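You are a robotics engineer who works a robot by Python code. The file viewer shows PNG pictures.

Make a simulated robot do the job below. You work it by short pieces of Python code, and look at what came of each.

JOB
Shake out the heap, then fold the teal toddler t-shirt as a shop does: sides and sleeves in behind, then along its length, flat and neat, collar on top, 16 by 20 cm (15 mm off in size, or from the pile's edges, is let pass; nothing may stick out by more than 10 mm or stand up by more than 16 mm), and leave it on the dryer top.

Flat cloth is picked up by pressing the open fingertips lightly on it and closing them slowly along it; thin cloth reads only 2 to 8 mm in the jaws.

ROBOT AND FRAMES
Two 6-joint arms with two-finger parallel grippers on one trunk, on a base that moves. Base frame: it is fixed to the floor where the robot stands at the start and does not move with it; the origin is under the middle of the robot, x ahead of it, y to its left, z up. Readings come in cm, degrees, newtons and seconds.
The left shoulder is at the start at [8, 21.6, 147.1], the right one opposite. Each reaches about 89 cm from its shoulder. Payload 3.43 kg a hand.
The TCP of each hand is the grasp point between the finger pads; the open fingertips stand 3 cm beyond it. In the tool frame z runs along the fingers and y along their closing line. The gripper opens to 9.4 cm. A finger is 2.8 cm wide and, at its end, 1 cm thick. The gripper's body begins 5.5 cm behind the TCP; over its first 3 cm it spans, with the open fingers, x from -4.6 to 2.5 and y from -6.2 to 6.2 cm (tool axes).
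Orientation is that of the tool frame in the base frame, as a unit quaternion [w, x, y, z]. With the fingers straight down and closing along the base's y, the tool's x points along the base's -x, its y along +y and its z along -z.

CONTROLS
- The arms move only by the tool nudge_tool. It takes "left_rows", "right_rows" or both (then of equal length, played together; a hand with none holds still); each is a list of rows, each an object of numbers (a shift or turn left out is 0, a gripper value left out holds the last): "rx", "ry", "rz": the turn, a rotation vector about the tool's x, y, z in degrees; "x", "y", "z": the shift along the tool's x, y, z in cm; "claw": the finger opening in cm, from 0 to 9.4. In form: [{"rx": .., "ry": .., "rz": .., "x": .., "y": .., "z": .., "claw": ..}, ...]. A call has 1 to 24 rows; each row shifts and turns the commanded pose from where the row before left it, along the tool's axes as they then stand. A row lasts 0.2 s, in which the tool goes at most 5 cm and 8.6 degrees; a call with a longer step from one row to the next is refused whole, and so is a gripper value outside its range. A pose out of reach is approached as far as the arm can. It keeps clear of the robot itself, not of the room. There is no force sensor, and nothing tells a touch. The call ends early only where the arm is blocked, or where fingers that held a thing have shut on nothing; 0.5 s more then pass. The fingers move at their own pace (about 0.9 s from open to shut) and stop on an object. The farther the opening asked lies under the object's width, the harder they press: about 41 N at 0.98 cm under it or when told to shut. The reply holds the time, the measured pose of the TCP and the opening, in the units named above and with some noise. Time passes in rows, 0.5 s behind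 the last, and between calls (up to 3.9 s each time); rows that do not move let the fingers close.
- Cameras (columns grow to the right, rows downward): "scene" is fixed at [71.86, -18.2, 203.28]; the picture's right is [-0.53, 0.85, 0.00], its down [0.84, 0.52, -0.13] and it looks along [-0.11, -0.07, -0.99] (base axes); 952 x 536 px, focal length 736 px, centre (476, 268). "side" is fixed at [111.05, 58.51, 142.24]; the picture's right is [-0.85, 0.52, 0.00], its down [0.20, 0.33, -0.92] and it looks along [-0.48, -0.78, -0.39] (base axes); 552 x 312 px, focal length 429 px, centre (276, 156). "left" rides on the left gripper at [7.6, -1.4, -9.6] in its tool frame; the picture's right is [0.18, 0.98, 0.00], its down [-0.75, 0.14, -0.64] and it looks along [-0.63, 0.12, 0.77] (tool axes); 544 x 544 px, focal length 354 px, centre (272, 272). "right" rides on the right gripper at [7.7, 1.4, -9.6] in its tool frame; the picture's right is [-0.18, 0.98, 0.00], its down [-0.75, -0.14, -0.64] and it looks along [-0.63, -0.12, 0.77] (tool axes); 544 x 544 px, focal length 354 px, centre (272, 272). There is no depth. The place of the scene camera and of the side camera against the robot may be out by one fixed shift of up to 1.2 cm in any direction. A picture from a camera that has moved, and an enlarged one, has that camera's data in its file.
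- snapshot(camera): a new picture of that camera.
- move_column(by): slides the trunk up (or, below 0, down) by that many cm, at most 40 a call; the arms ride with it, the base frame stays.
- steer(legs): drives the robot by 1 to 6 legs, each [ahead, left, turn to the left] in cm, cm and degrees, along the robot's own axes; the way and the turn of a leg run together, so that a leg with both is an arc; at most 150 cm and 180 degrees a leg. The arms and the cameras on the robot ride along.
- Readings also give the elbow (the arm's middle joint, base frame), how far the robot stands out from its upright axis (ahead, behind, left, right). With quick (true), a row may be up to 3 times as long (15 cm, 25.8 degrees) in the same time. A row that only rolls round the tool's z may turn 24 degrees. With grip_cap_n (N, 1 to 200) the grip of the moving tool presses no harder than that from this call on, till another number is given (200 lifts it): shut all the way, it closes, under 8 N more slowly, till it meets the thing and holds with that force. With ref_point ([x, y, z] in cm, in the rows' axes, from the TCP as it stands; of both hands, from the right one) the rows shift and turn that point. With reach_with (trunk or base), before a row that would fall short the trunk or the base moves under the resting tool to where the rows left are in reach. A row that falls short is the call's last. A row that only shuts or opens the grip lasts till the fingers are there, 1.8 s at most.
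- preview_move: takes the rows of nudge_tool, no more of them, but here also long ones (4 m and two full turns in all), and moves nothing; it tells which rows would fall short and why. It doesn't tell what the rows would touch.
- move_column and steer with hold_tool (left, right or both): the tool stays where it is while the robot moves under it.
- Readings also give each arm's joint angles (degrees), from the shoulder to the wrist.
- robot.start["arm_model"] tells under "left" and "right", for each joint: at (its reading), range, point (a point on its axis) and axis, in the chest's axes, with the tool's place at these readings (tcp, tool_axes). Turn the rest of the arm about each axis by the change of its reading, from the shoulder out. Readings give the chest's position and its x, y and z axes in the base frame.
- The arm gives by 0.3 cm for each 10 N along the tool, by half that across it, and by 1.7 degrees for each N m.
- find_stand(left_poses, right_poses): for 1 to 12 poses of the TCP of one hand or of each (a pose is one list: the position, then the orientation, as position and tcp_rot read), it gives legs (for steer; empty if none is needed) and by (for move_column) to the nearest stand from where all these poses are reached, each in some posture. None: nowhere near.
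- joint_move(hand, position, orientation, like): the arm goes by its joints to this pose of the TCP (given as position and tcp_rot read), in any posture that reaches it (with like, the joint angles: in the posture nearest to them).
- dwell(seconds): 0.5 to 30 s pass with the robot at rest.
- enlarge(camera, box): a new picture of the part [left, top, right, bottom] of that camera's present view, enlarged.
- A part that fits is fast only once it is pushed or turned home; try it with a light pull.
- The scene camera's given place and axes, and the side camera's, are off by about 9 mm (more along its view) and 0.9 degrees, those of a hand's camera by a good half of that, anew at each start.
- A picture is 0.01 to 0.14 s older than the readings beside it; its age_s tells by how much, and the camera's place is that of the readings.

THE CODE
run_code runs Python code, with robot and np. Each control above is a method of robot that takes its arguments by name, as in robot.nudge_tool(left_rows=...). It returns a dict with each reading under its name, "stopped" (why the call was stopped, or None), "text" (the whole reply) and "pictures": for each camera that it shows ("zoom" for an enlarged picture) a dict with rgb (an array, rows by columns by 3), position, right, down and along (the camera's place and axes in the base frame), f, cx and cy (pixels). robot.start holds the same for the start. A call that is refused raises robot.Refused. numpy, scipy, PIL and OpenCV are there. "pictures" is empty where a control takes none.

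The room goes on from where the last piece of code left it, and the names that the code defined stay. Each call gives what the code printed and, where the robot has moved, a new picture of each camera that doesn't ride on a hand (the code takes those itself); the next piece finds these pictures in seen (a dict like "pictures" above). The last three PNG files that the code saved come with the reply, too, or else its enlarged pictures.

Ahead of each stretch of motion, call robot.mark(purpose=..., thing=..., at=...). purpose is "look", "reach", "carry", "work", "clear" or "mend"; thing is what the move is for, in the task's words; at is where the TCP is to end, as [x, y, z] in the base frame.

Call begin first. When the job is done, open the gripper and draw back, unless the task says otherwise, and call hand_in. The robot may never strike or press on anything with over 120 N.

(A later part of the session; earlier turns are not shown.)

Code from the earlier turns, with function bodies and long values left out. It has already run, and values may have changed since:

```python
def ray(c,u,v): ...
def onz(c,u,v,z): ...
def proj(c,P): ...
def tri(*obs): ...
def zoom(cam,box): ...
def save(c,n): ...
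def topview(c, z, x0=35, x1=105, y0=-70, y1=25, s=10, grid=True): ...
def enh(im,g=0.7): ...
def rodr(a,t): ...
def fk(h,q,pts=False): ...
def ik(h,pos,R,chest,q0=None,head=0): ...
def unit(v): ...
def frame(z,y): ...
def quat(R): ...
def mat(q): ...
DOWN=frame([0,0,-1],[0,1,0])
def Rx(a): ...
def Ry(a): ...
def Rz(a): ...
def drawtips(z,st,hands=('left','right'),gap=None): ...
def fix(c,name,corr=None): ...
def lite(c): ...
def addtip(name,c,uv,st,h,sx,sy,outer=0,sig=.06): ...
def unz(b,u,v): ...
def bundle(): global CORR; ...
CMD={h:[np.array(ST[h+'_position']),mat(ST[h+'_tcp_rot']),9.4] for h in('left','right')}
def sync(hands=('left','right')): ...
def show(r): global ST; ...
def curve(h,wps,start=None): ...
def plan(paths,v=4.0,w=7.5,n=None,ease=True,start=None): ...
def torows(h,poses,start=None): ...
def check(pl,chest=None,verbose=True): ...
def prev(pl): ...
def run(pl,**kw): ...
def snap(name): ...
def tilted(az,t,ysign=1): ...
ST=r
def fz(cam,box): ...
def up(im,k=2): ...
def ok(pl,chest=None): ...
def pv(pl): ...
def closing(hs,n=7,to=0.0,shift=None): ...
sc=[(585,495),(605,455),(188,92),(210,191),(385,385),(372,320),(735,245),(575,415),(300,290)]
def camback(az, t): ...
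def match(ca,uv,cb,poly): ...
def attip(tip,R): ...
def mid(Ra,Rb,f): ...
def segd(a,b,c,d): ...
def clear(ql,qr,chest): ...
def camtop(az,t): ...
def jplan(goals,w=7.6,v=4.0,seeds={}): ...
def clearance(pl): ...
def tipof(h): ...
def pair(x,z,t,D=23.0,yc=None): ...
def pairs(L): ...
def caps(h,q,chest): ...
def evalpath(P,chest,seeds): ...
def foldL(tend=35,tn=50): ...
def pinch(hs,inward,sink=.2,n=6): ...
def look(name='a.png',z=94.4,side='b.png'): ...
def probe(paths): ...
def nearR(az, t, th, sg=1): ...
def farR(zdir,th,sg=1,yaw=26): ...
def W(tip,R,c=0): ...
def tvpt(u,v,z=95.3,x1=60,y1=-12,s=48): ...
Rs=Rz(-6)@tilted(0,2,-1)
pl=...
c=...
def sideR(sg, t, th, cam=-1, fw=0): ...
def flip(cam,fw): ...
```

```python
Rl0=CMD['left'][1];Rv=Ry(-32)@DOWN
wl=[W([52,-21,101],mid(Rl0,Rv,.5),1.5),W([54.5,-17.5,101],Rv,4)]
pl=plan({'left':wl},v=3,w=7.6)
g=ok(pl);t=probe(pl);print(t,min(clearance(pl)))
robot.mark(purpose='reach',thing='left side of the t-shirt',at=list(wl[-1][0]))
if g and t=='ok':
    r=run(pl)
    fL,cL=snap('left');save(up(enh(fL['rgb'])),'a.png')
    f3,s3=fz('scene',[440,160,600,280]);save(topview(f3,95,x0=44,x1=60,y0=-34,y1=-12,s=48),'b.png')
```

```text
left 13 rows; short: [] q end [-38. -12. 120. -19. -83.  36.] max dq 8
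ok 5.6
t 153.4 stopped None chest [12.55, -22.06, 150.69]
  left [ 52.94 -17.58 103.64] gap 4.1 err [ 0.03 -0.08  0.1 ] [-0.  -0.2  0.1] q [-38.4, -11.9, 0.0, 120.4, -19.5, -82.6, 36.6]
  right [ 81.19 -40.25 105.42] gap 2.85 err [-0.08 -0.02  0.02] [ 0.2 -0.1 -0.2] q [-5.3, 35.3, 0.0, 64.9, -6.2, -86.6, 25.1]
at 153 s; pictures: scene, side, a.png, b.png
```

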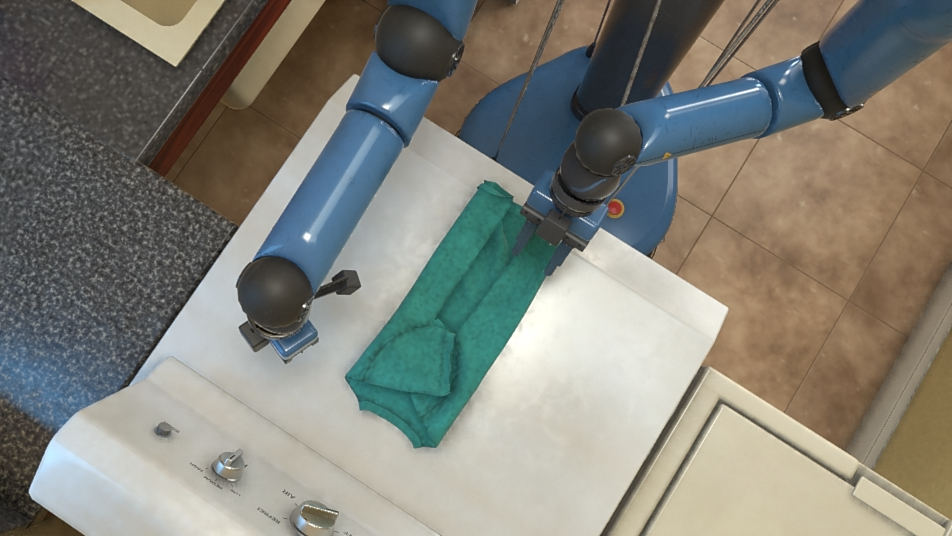

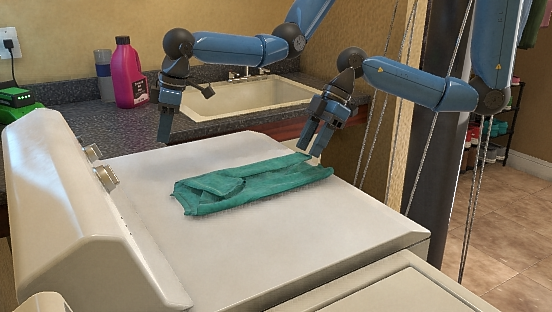

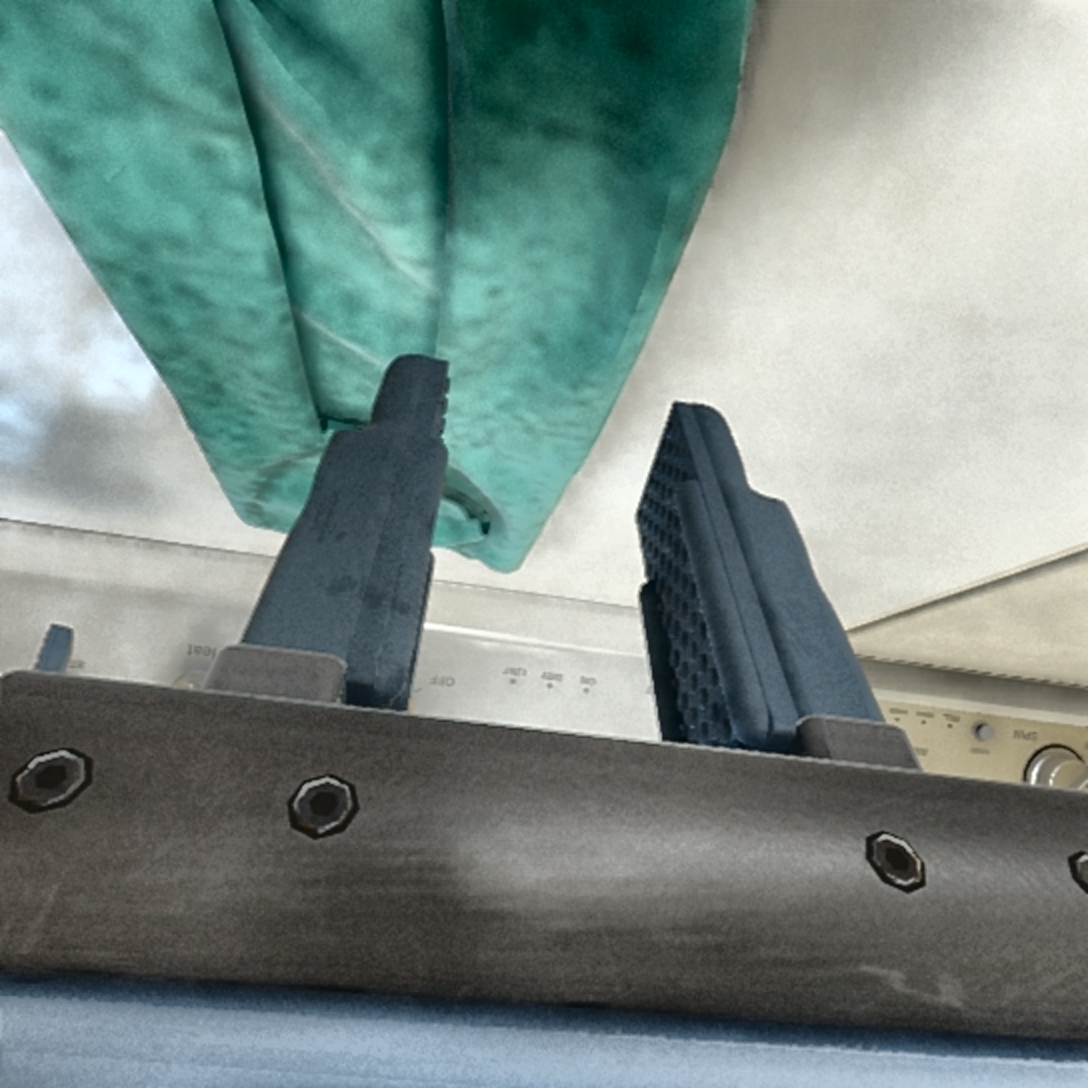

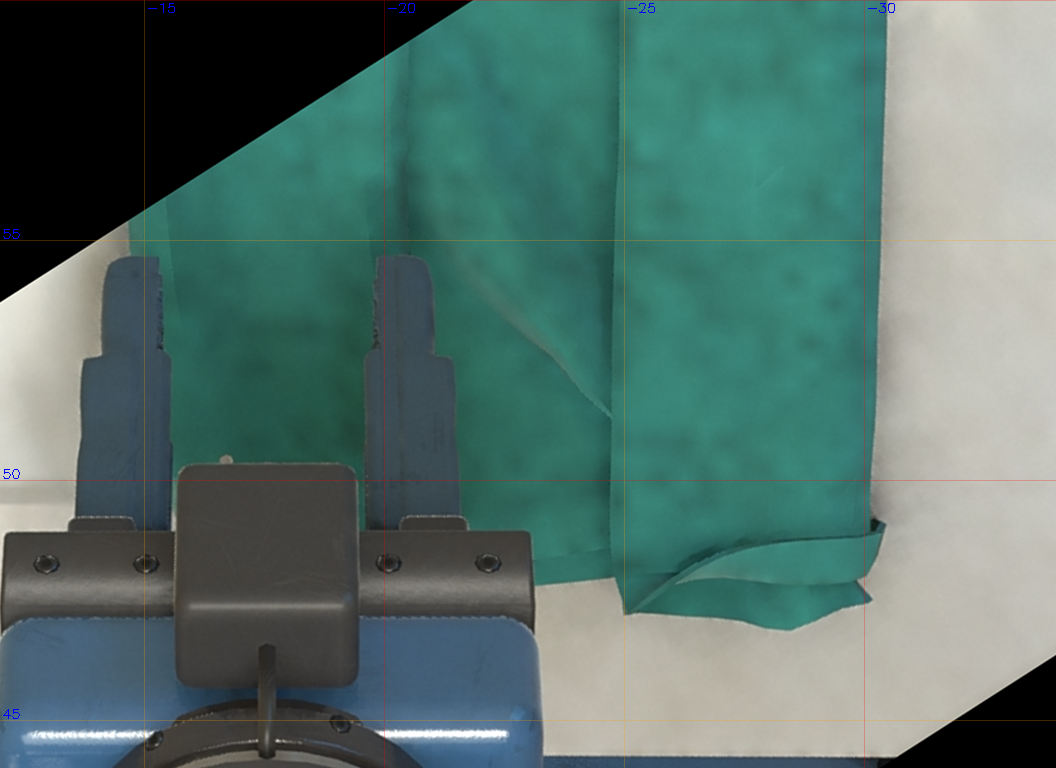

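```python
def pinpose(pin,R,gap,side):
    # pin: inner tip edge of the pinning finger; side=-1 if that is the finger on the tool's -y
    return W(np.array(pin,float)-side*R[:,1]*gap/2,R,gap)
Rp=Rx(9)@DOWN;pin=np.array([50.3,-21.7,94.05])
pl=plan({'left':[pinpose(pin+[1,.6,4],Rx(7)@Ry(-8)@DOWN,2.6,-1),pinpose(pin+[0,0,1.2],Rp,2.6,-1),pinpose(pin,Rp,2.6,-1)]},v=2,w=7)
pl['left']+=[pinpose(pin,Rp,g,-1) for g in (3.0,3.4,3.8,4.2,4.6,4.6)]
g=ok(pl);t=probe(pl);print(t,min(clearance(pl)))
robot.mark(purpose='mend',thing='left hem corner of the t-shirt',at=list(pl['left'][-1][0]))
if g and t=='ok':
    r=run(pl)
    fL,cL=snap('left');save(up(enh(fL['rgb'])),'a.png')
    f4,s4=fz('side',[260,135,360,200]);save(up(enh(f4['rgb'])),'b.png')
```

```text
left 13 rows; short: [] q end [ -37.    3.   99.   -7. -107.   35.] max dq 7
ok 8.8
t 156.2 stopped None chest [12.57, -22.08, 150.69]
  left [ 50.36 -19.92  97.42] gap 4.6 err [ 0.06 -0.02  0.05] [-0.2 -0.1  0.2] q [-37.1, 2.9, 0.0, 99.2, -7.4, -107.2, 35.4]
  right [ 81.2  -40.27 105.41] gap 2.85 err [-0.07 -0.04  0.01] [ 0.2 -0.1 -0.2] q [-5.3, 35.3, 0.0, 64.9, -6.2, -86.6, 25.1]
at 156 s; pictures: scene, side, a.png, b.png
```

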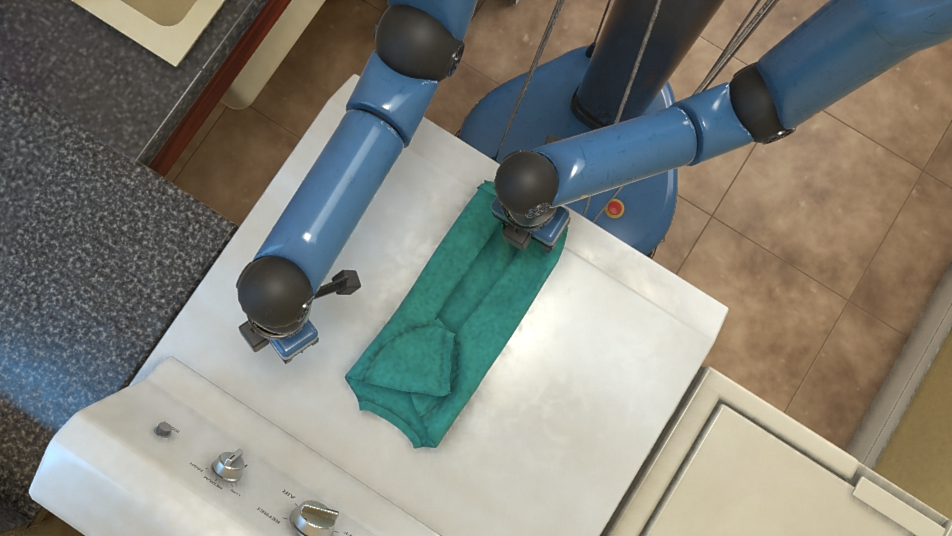

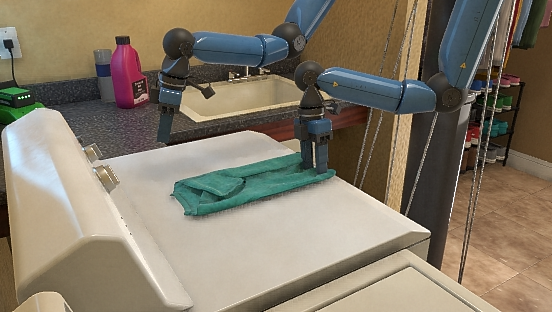

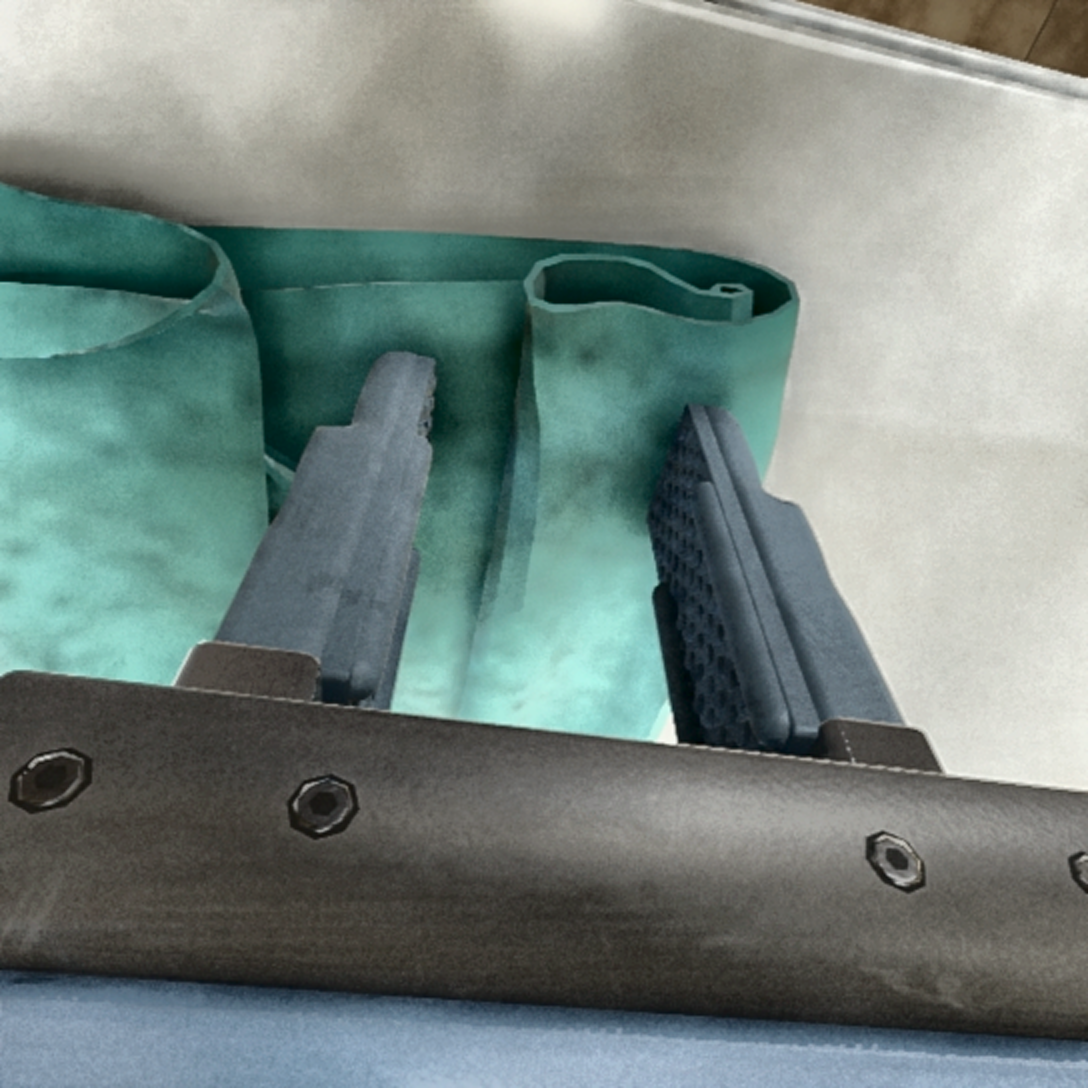

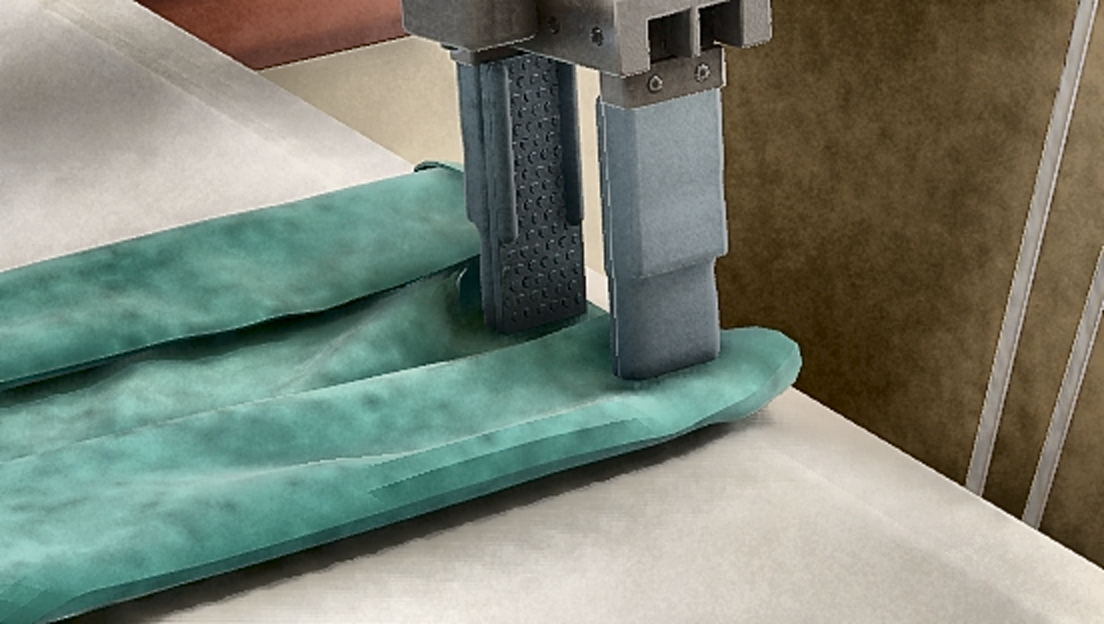

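```python
import inspect
print(ST['text'])
f1,f2=look()
```

```text
time: 156.2
left_position: [50.36, -19.92, 97.42]
left_tcp_rot: [0.001, -0.002, 0.997, 0.077]
left_finger_gap: 4.6
left_joint angles: [-37.1, 2.9, 0.0, 99.2, -7.4, -107.2, 35.4]
left_elbow: [24.9, -3.8, 114.7]
right_position: [81.2, -40.27, 105.41]
right_tcp_rot: [0.129, 0.174, 0.976, -0.021]
right_finger_gap: 2.85
right_joint angles: [-5.3, 35.3, 0.0, 64.9, -6.2, -86.6, 25.1]
right_elbow: [44.4, -41.4, 123.3]
left joints allow a turn about the tool's z of: [200.0, -130.0]
trunk travel left (down, up): [-83.8, 0.2]
robot x, y, heading: [12.34, -21.96, -0.2]
stands out: [72.0, 41.0, 37.0, 37.0]
chest position: [12.57, -22.08, 150.69]
chest axes: [[1.0, 0.0, -0.0003], [0.0, 1.0, 0.0001], [0.0003, -0.0001, 1.0]]
at 156 s; pictures: a.png, b.png
```

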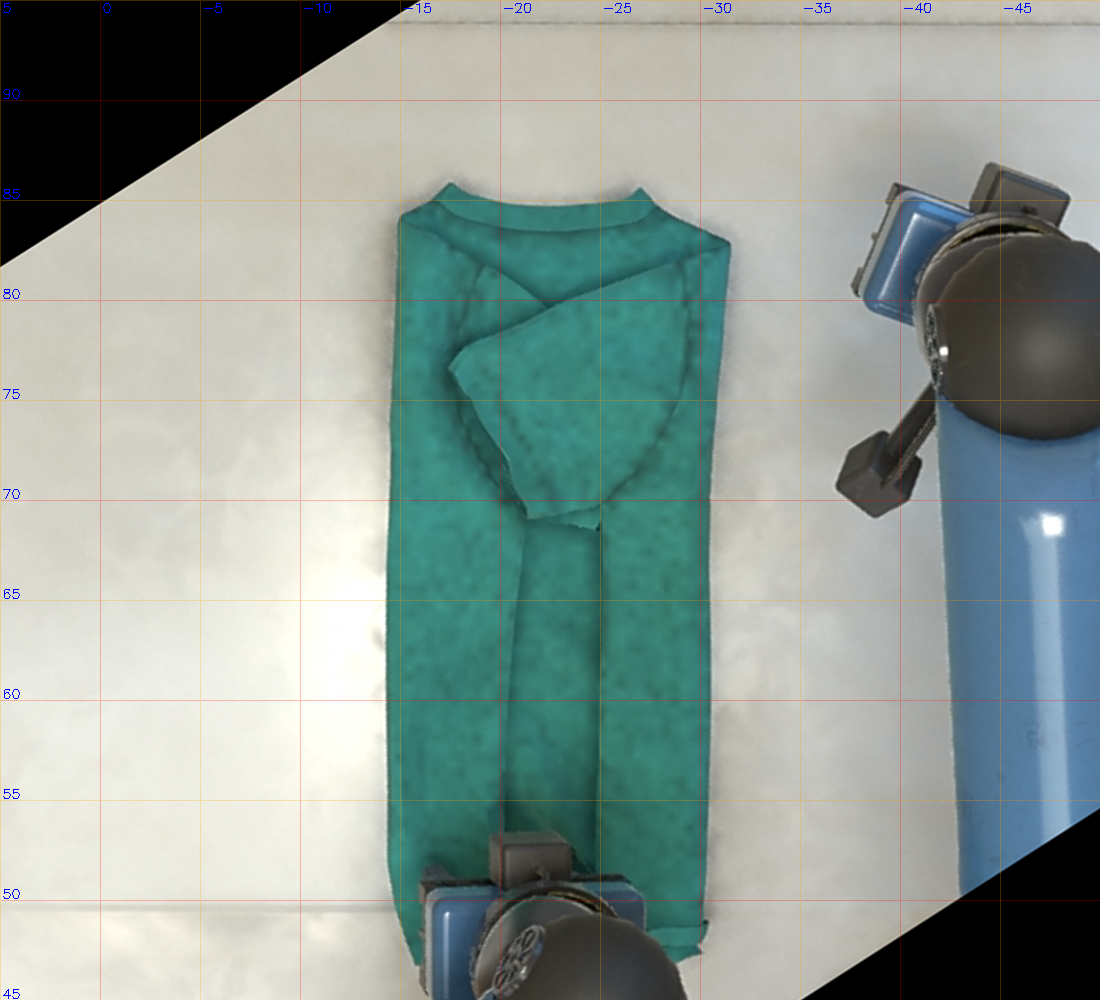

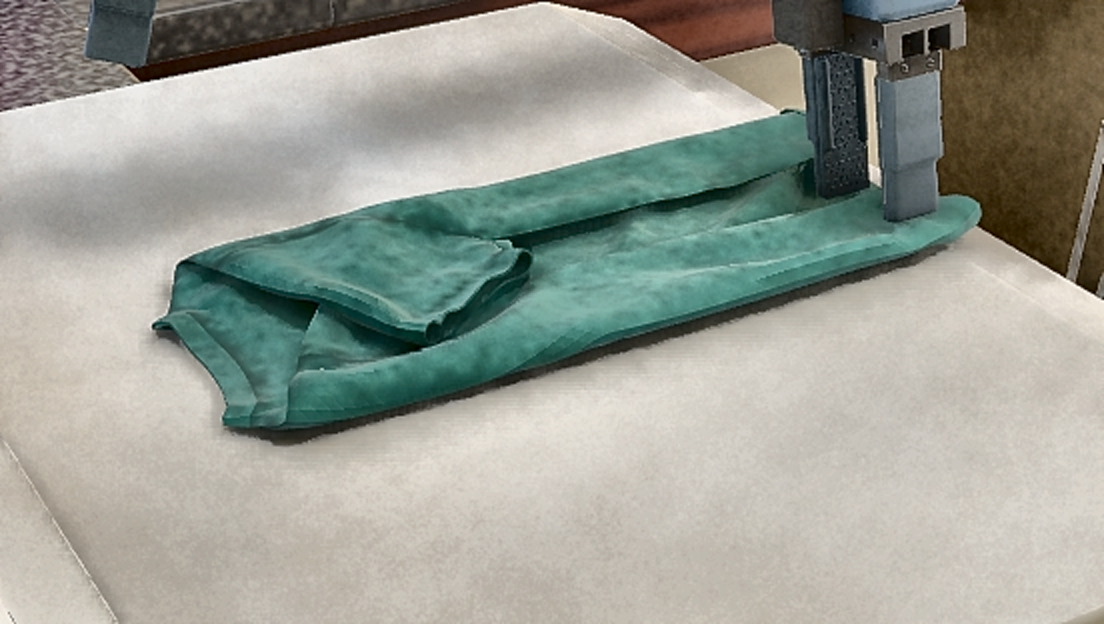

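```python
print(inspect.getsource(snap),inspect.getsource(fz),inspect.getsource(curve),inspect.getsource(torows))
c=snap('left');save(up(enh(c['rgb'],.7)),'a.png')
f,s=fz('scene',[330,150,430,250]) if False else (None,None)
sc=snap('scene')
for p in [(47,-31,94),(47,-14,94),(54,-31,94),(54,-14,94)]: print(proj(sc,p))
c=snap('right');save(up(enh(c['rgb'],.7)),'b.png')
```

```text
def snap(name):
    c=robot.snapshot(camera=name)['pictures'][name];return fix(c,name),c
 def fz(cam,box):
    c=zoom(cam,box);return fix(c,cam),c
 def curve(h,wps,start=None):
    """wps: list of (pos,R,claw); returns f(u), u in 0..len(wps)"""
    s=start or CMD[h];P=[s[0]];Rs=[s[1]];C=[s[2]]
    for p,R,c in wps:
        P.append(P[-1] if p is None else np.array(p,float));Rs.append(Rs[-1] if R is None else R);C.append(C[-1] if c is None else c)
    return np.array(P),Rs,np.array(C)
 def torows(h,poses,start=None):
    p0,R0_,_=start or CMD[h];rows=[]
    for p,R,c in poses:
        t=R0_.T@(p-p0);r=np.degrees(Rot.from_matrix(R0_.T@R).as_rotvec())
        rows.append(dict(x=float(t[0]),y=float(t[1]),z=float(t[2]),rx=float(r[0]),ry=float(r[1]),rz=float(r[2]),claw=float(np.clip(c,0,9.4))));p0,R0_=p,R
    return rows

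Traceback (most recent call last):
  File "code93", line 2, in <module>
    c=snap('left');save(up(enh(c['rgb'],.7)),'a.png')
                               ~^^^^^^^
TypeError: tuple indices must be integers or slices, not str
at 156 s; pictures: none, as the robot has not moved
```

```python
c=snap('left')[0];save(up(enh(c['rgb'],.7)),'a.png')
sc=snap('scene')[0]
P=np.array([proj(sc,p) for p in [(46,-32,94),(46,-14,94),(54,-32,94),(54,-14,94)]]);print(P)
b=[int(P[:,0].min()),int(P[:,1].min()),int(P[:,0].max()),int(P[:,1].max())]
f,s=fz('scene',b);save(topview(f,95,x0=45,x1=56,y0=-33,y1=-12,s=50),'b.png')
c=snap('right')[0];save(up(enh(c['rgb'],.7)),'c.png')
```

```text
[[478.7855796  166.87198684]
 [580.56218925 230.33454493]
 [450.02704459 210.78495318]
 [552.35844652 275.21249124]]
at 156 s; pictures: a.png, b.png, c.png
```

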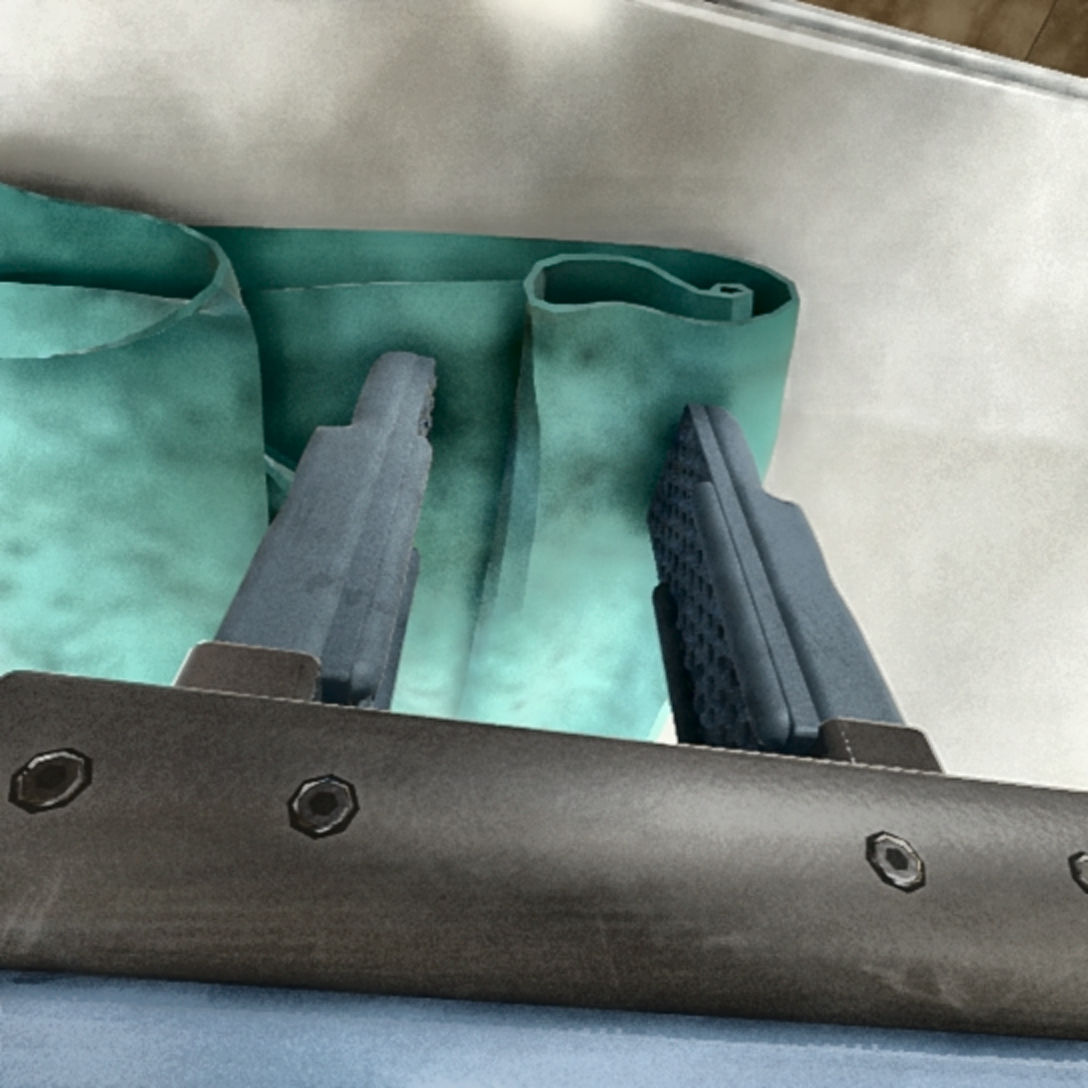

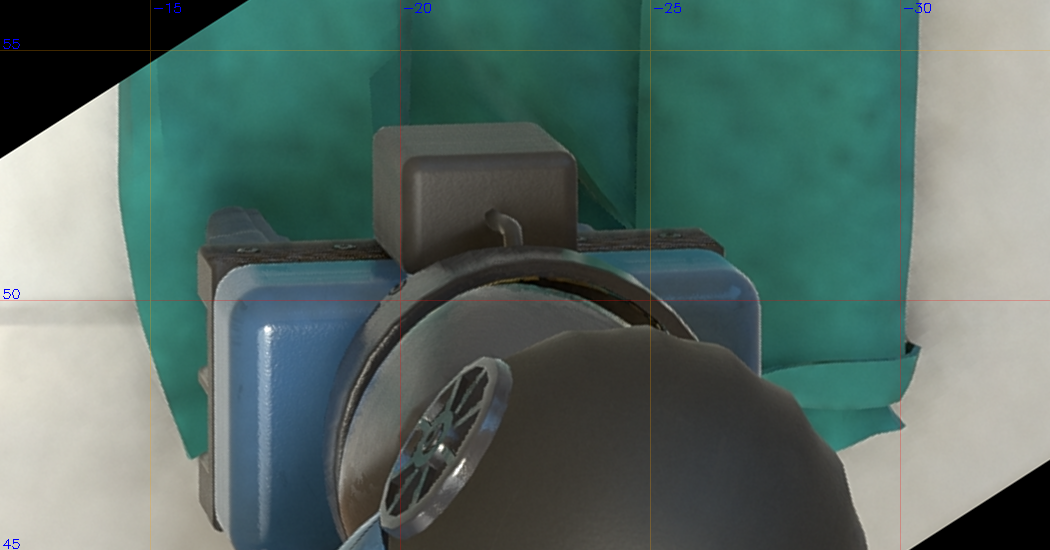

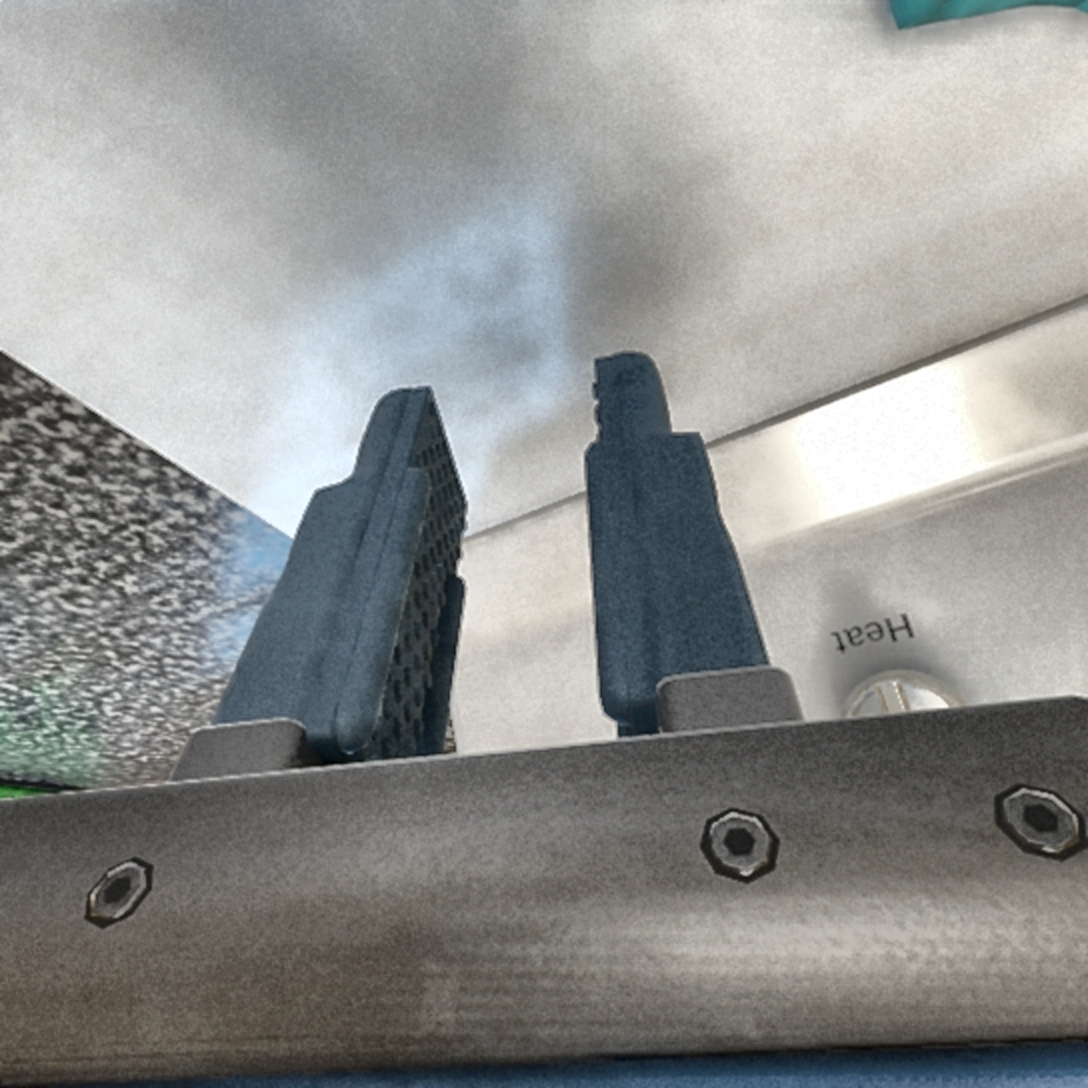

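```python
p,R,c=CMD['left'];t0=tipof('left');print(t0,c)
R0=tilted(0,0,1);pin=np.array([51.9,-28.9,94.5])
pl=plan({'left':[(p+[0,0,2.6],R,c),W([51.0,-24.5,98.3],mid(R,R0,.5),2.5),pinpose(pin+[0,0,2.2],R0,.6,1)]},v=4,w=8)
ok(pl);print(probe(pl),clearance(pl))
st={'left':pl['left'][-1]}
pl2=plan({'left':[pinpose(pin,R0,.6,1),pinpose(pin,R0,2.2,1),pinpose(pin,tilted(0,7,1),4.6,1)]},start=st)
ok({'left':pl['left']+pl2['left']});print(probe({'left':pl['left']+pl2['left']}))
```

```text
[ 50.3        -19.42831682  94.40979927] 4.6
left 13 rows; short: [] q end [ -42.   11.   94.    0. -105.  -48.] max dq 7
ok [9.3, 9.2, 8.7, 7.9, 7.1, 6.3, 5.7, 5.3, 4.8, 4.4, 4.1, 3.7, 3.6]
left 16 rows; short: [] q end [-47.   5.  96.  -5. -97. -44.] max dq 7
ok
at 156 s; pictures: scene, side
```

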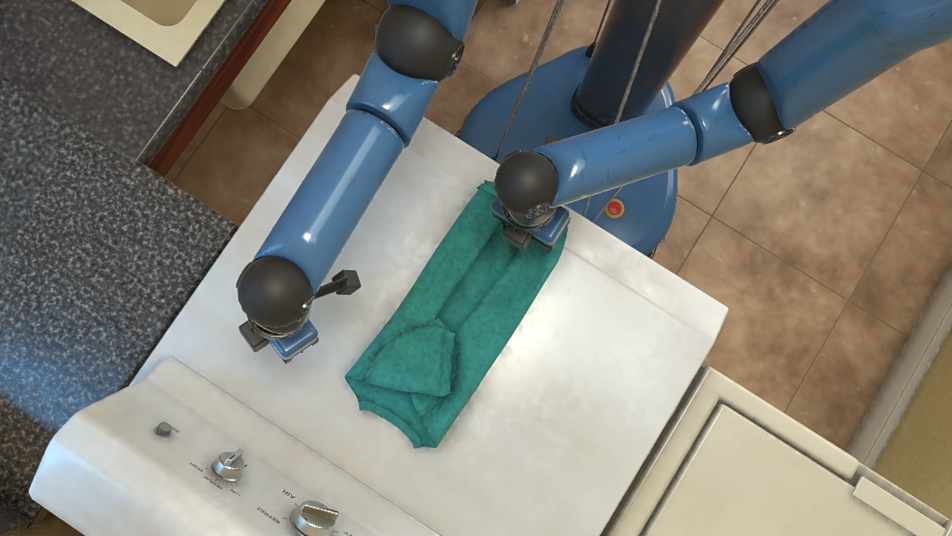

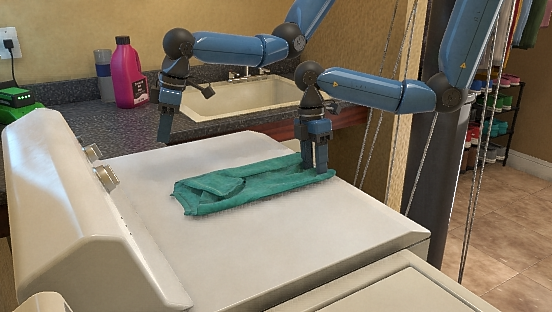

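```python
print(clearance({'left':pl['left']+pl2['left']}))
robot.mark(purpose='reach',thing='turned-back hem of the t-shirt',at=[float(v) for v in pl['left'][-1][0]])
r=run(pl)
c=snap('left')[0];save(up(enh(c['rgb'],.7)),'c.png')
f1,f2=look()
```

```text
[9.3, 9.2, 8.7, 7.9, 7.1, 6.3, 5.7, 5.3, 4.8, 4.4, 4.1, 3.7, 3.6, 4.4, 4.5, 4.3]
t 159.2 stopped None chest [12.57, -22.09, 150.69]
  left [ 51.7  -28.96  99.78] gap 0.59 err [ 0.1  -0.06  0.08] [ 0.2 -0.2 -0.2] q [-42.5, 11.0, 0.0, 93.8, -0.3, -104.7, -47.8]
  right [ 81.2  -40.27 105.41] gap 2.85 err [-0.07 -0.04  0.01] [ 0.2 -0.1 -0.2] q [-5.3, 35.3, 0.0, 64.9, -6.2, -86.6, 25.1]
at 159 s; pictures: scene, side, c.png, a.png, b.png
```

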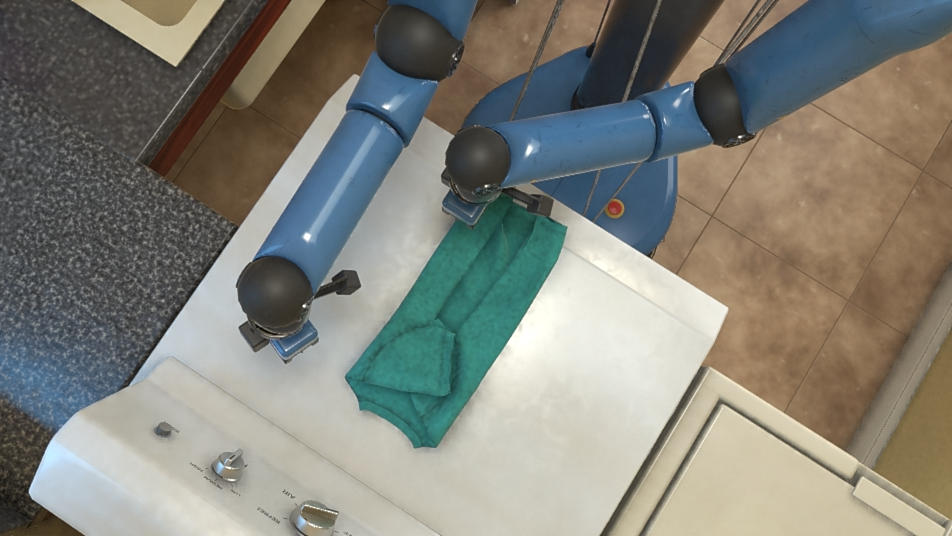

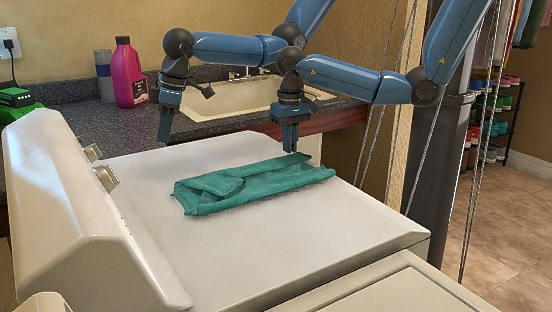

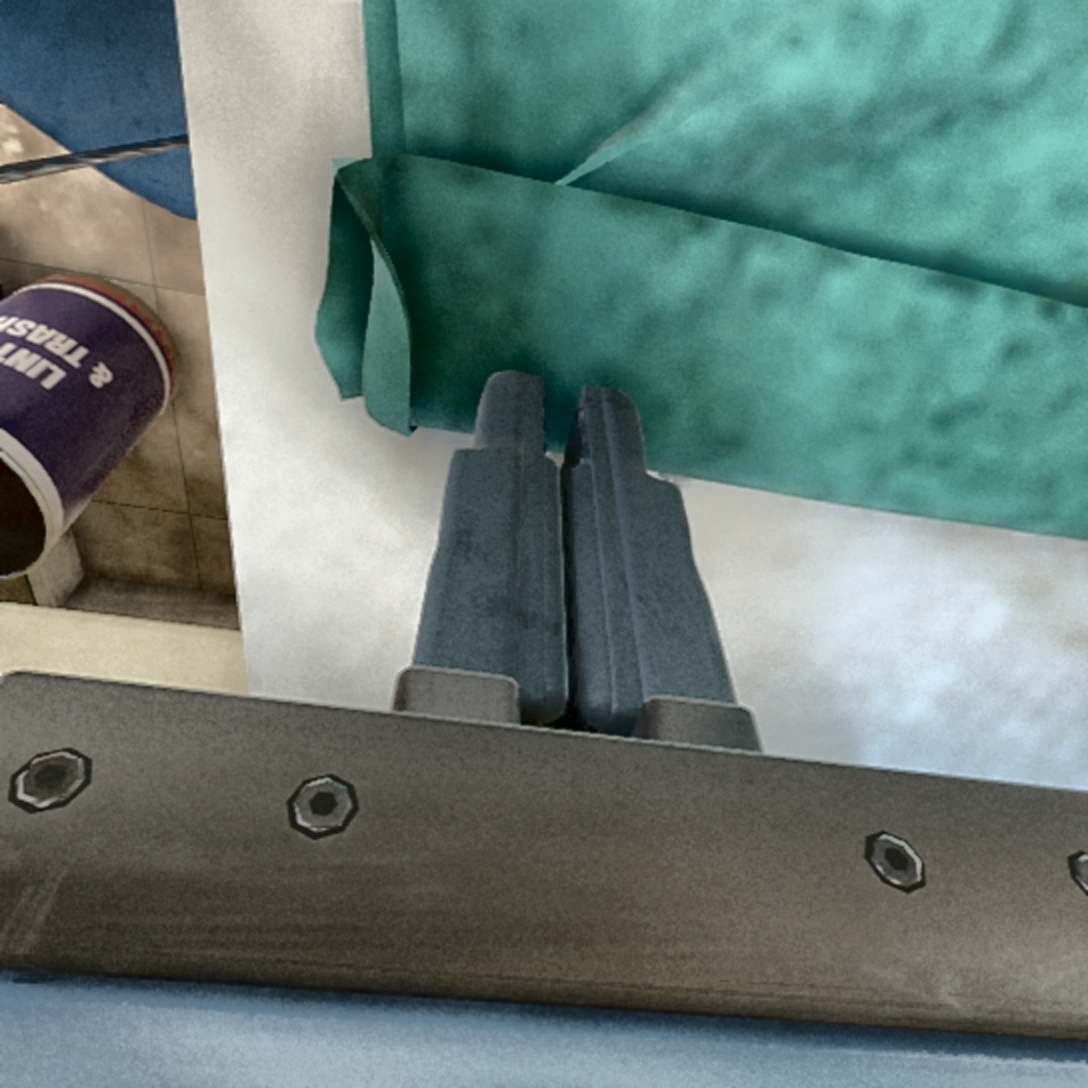

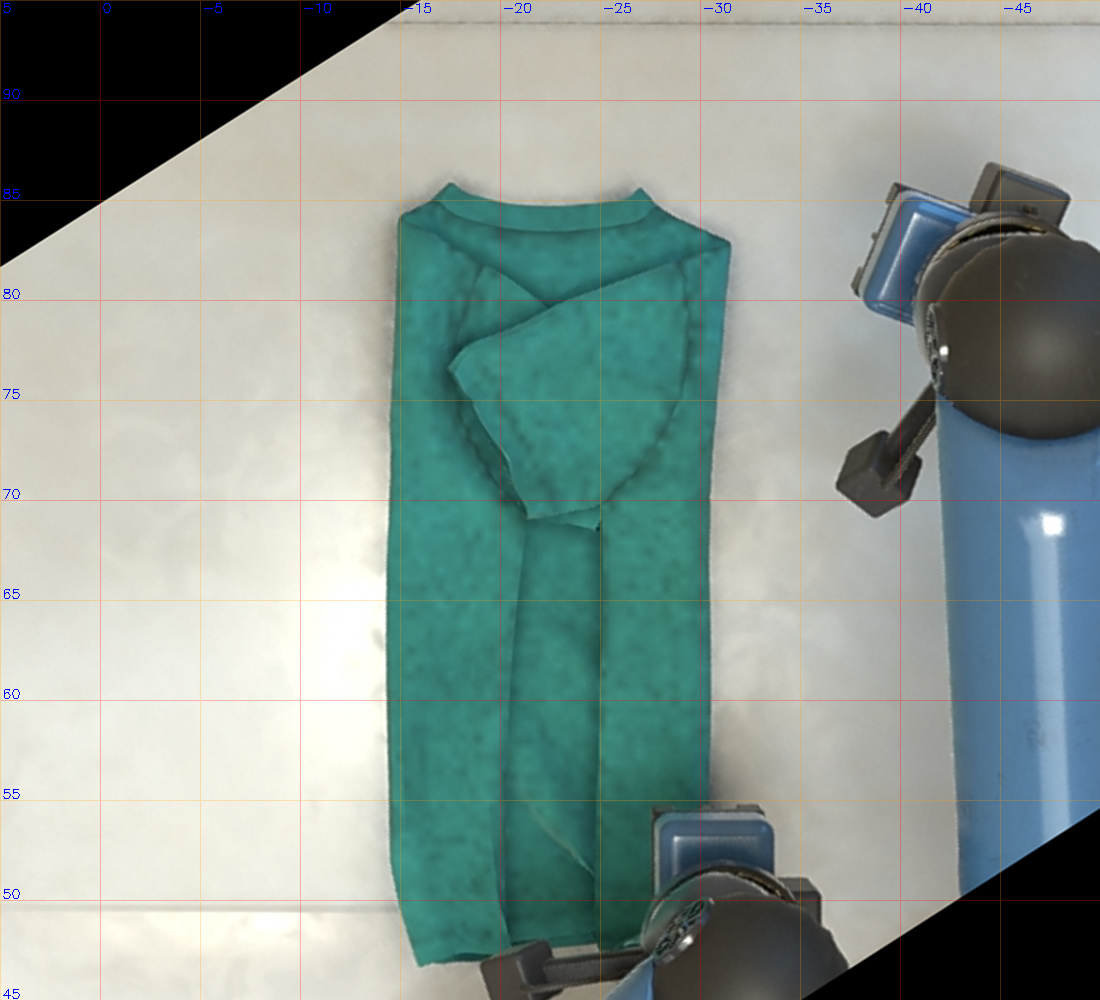

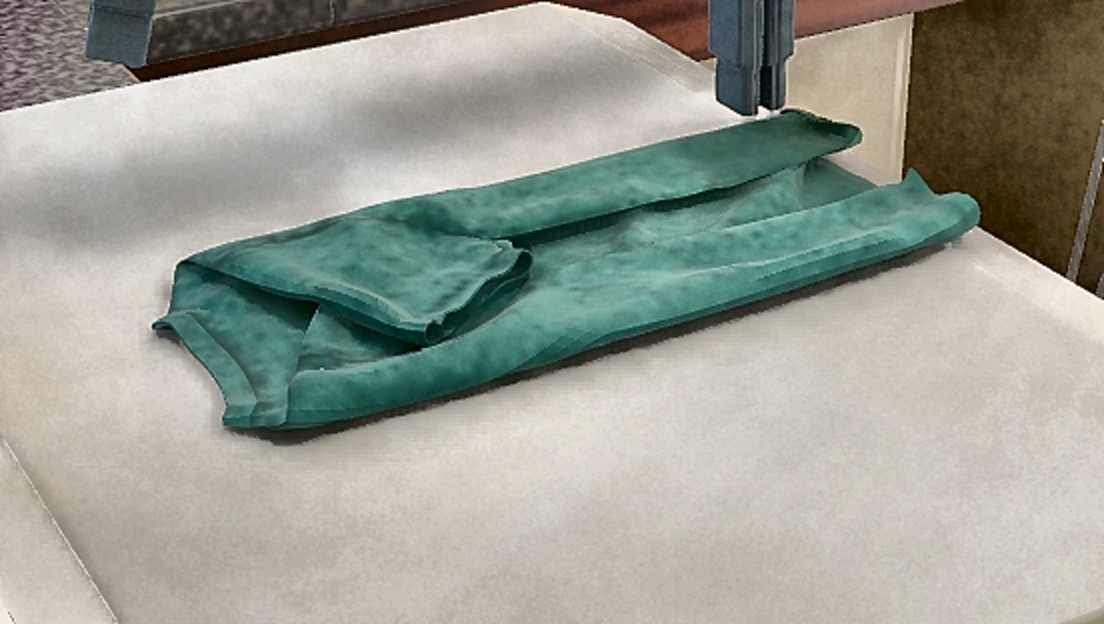

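```python
pin=np.array([51.6,-29.0,94.42])
L=[pinpose(pin+[0,0,.8],R0,.6,1),pinpose(pin,R0,.6,1),pinpose(pin,R0,.6,1)]
for g,t in [(1.3,-2),(2.0,-2),(2.7,-1),(3.4,1),(4.1,3),(4.8,5),(4.8,5)]: L.append(pinpose(pin,tilted(0,t,1),g,1))
pl={'left':L}
if ok(pl) and probe(pl)=='ok':
    robot.mark(purpose='work',thing='turned-back hem of the t-shirt',at=[float(v) for v in L[-1][0]])
    r=run(pl)
    c=snap('left')[0];save(up(enh(c['rgb'],.7)),'c.png')
    f1,f2=look()
```

```text
left 10 rows; short: [] q end [-47.   5.  96.  -4. -98. -44.] max dq 3
t 161.3 stopped None chest [12.52, -22.06, 150.69]
  left [ 49.04 -29.07  97.35] gap 4.8 err [ 0.09 -0.07  0.15] [-0.1 -0.3 -0.1] q [-47.0, 5.5, 0.0, 96.1, -3.8, -97.9, -43.8]
  right [ 81.16 -40.25 105.44] gap 2.85 err [-0.11 -0.02  0.04] [ 0.2 -0.1 -0.2] q [-5.3, 35.3, 0.0, 64.9, -6.2, -86.6, 25.1]
at 161 s; pictures: scene, side, c.png, a.png, b.png
```

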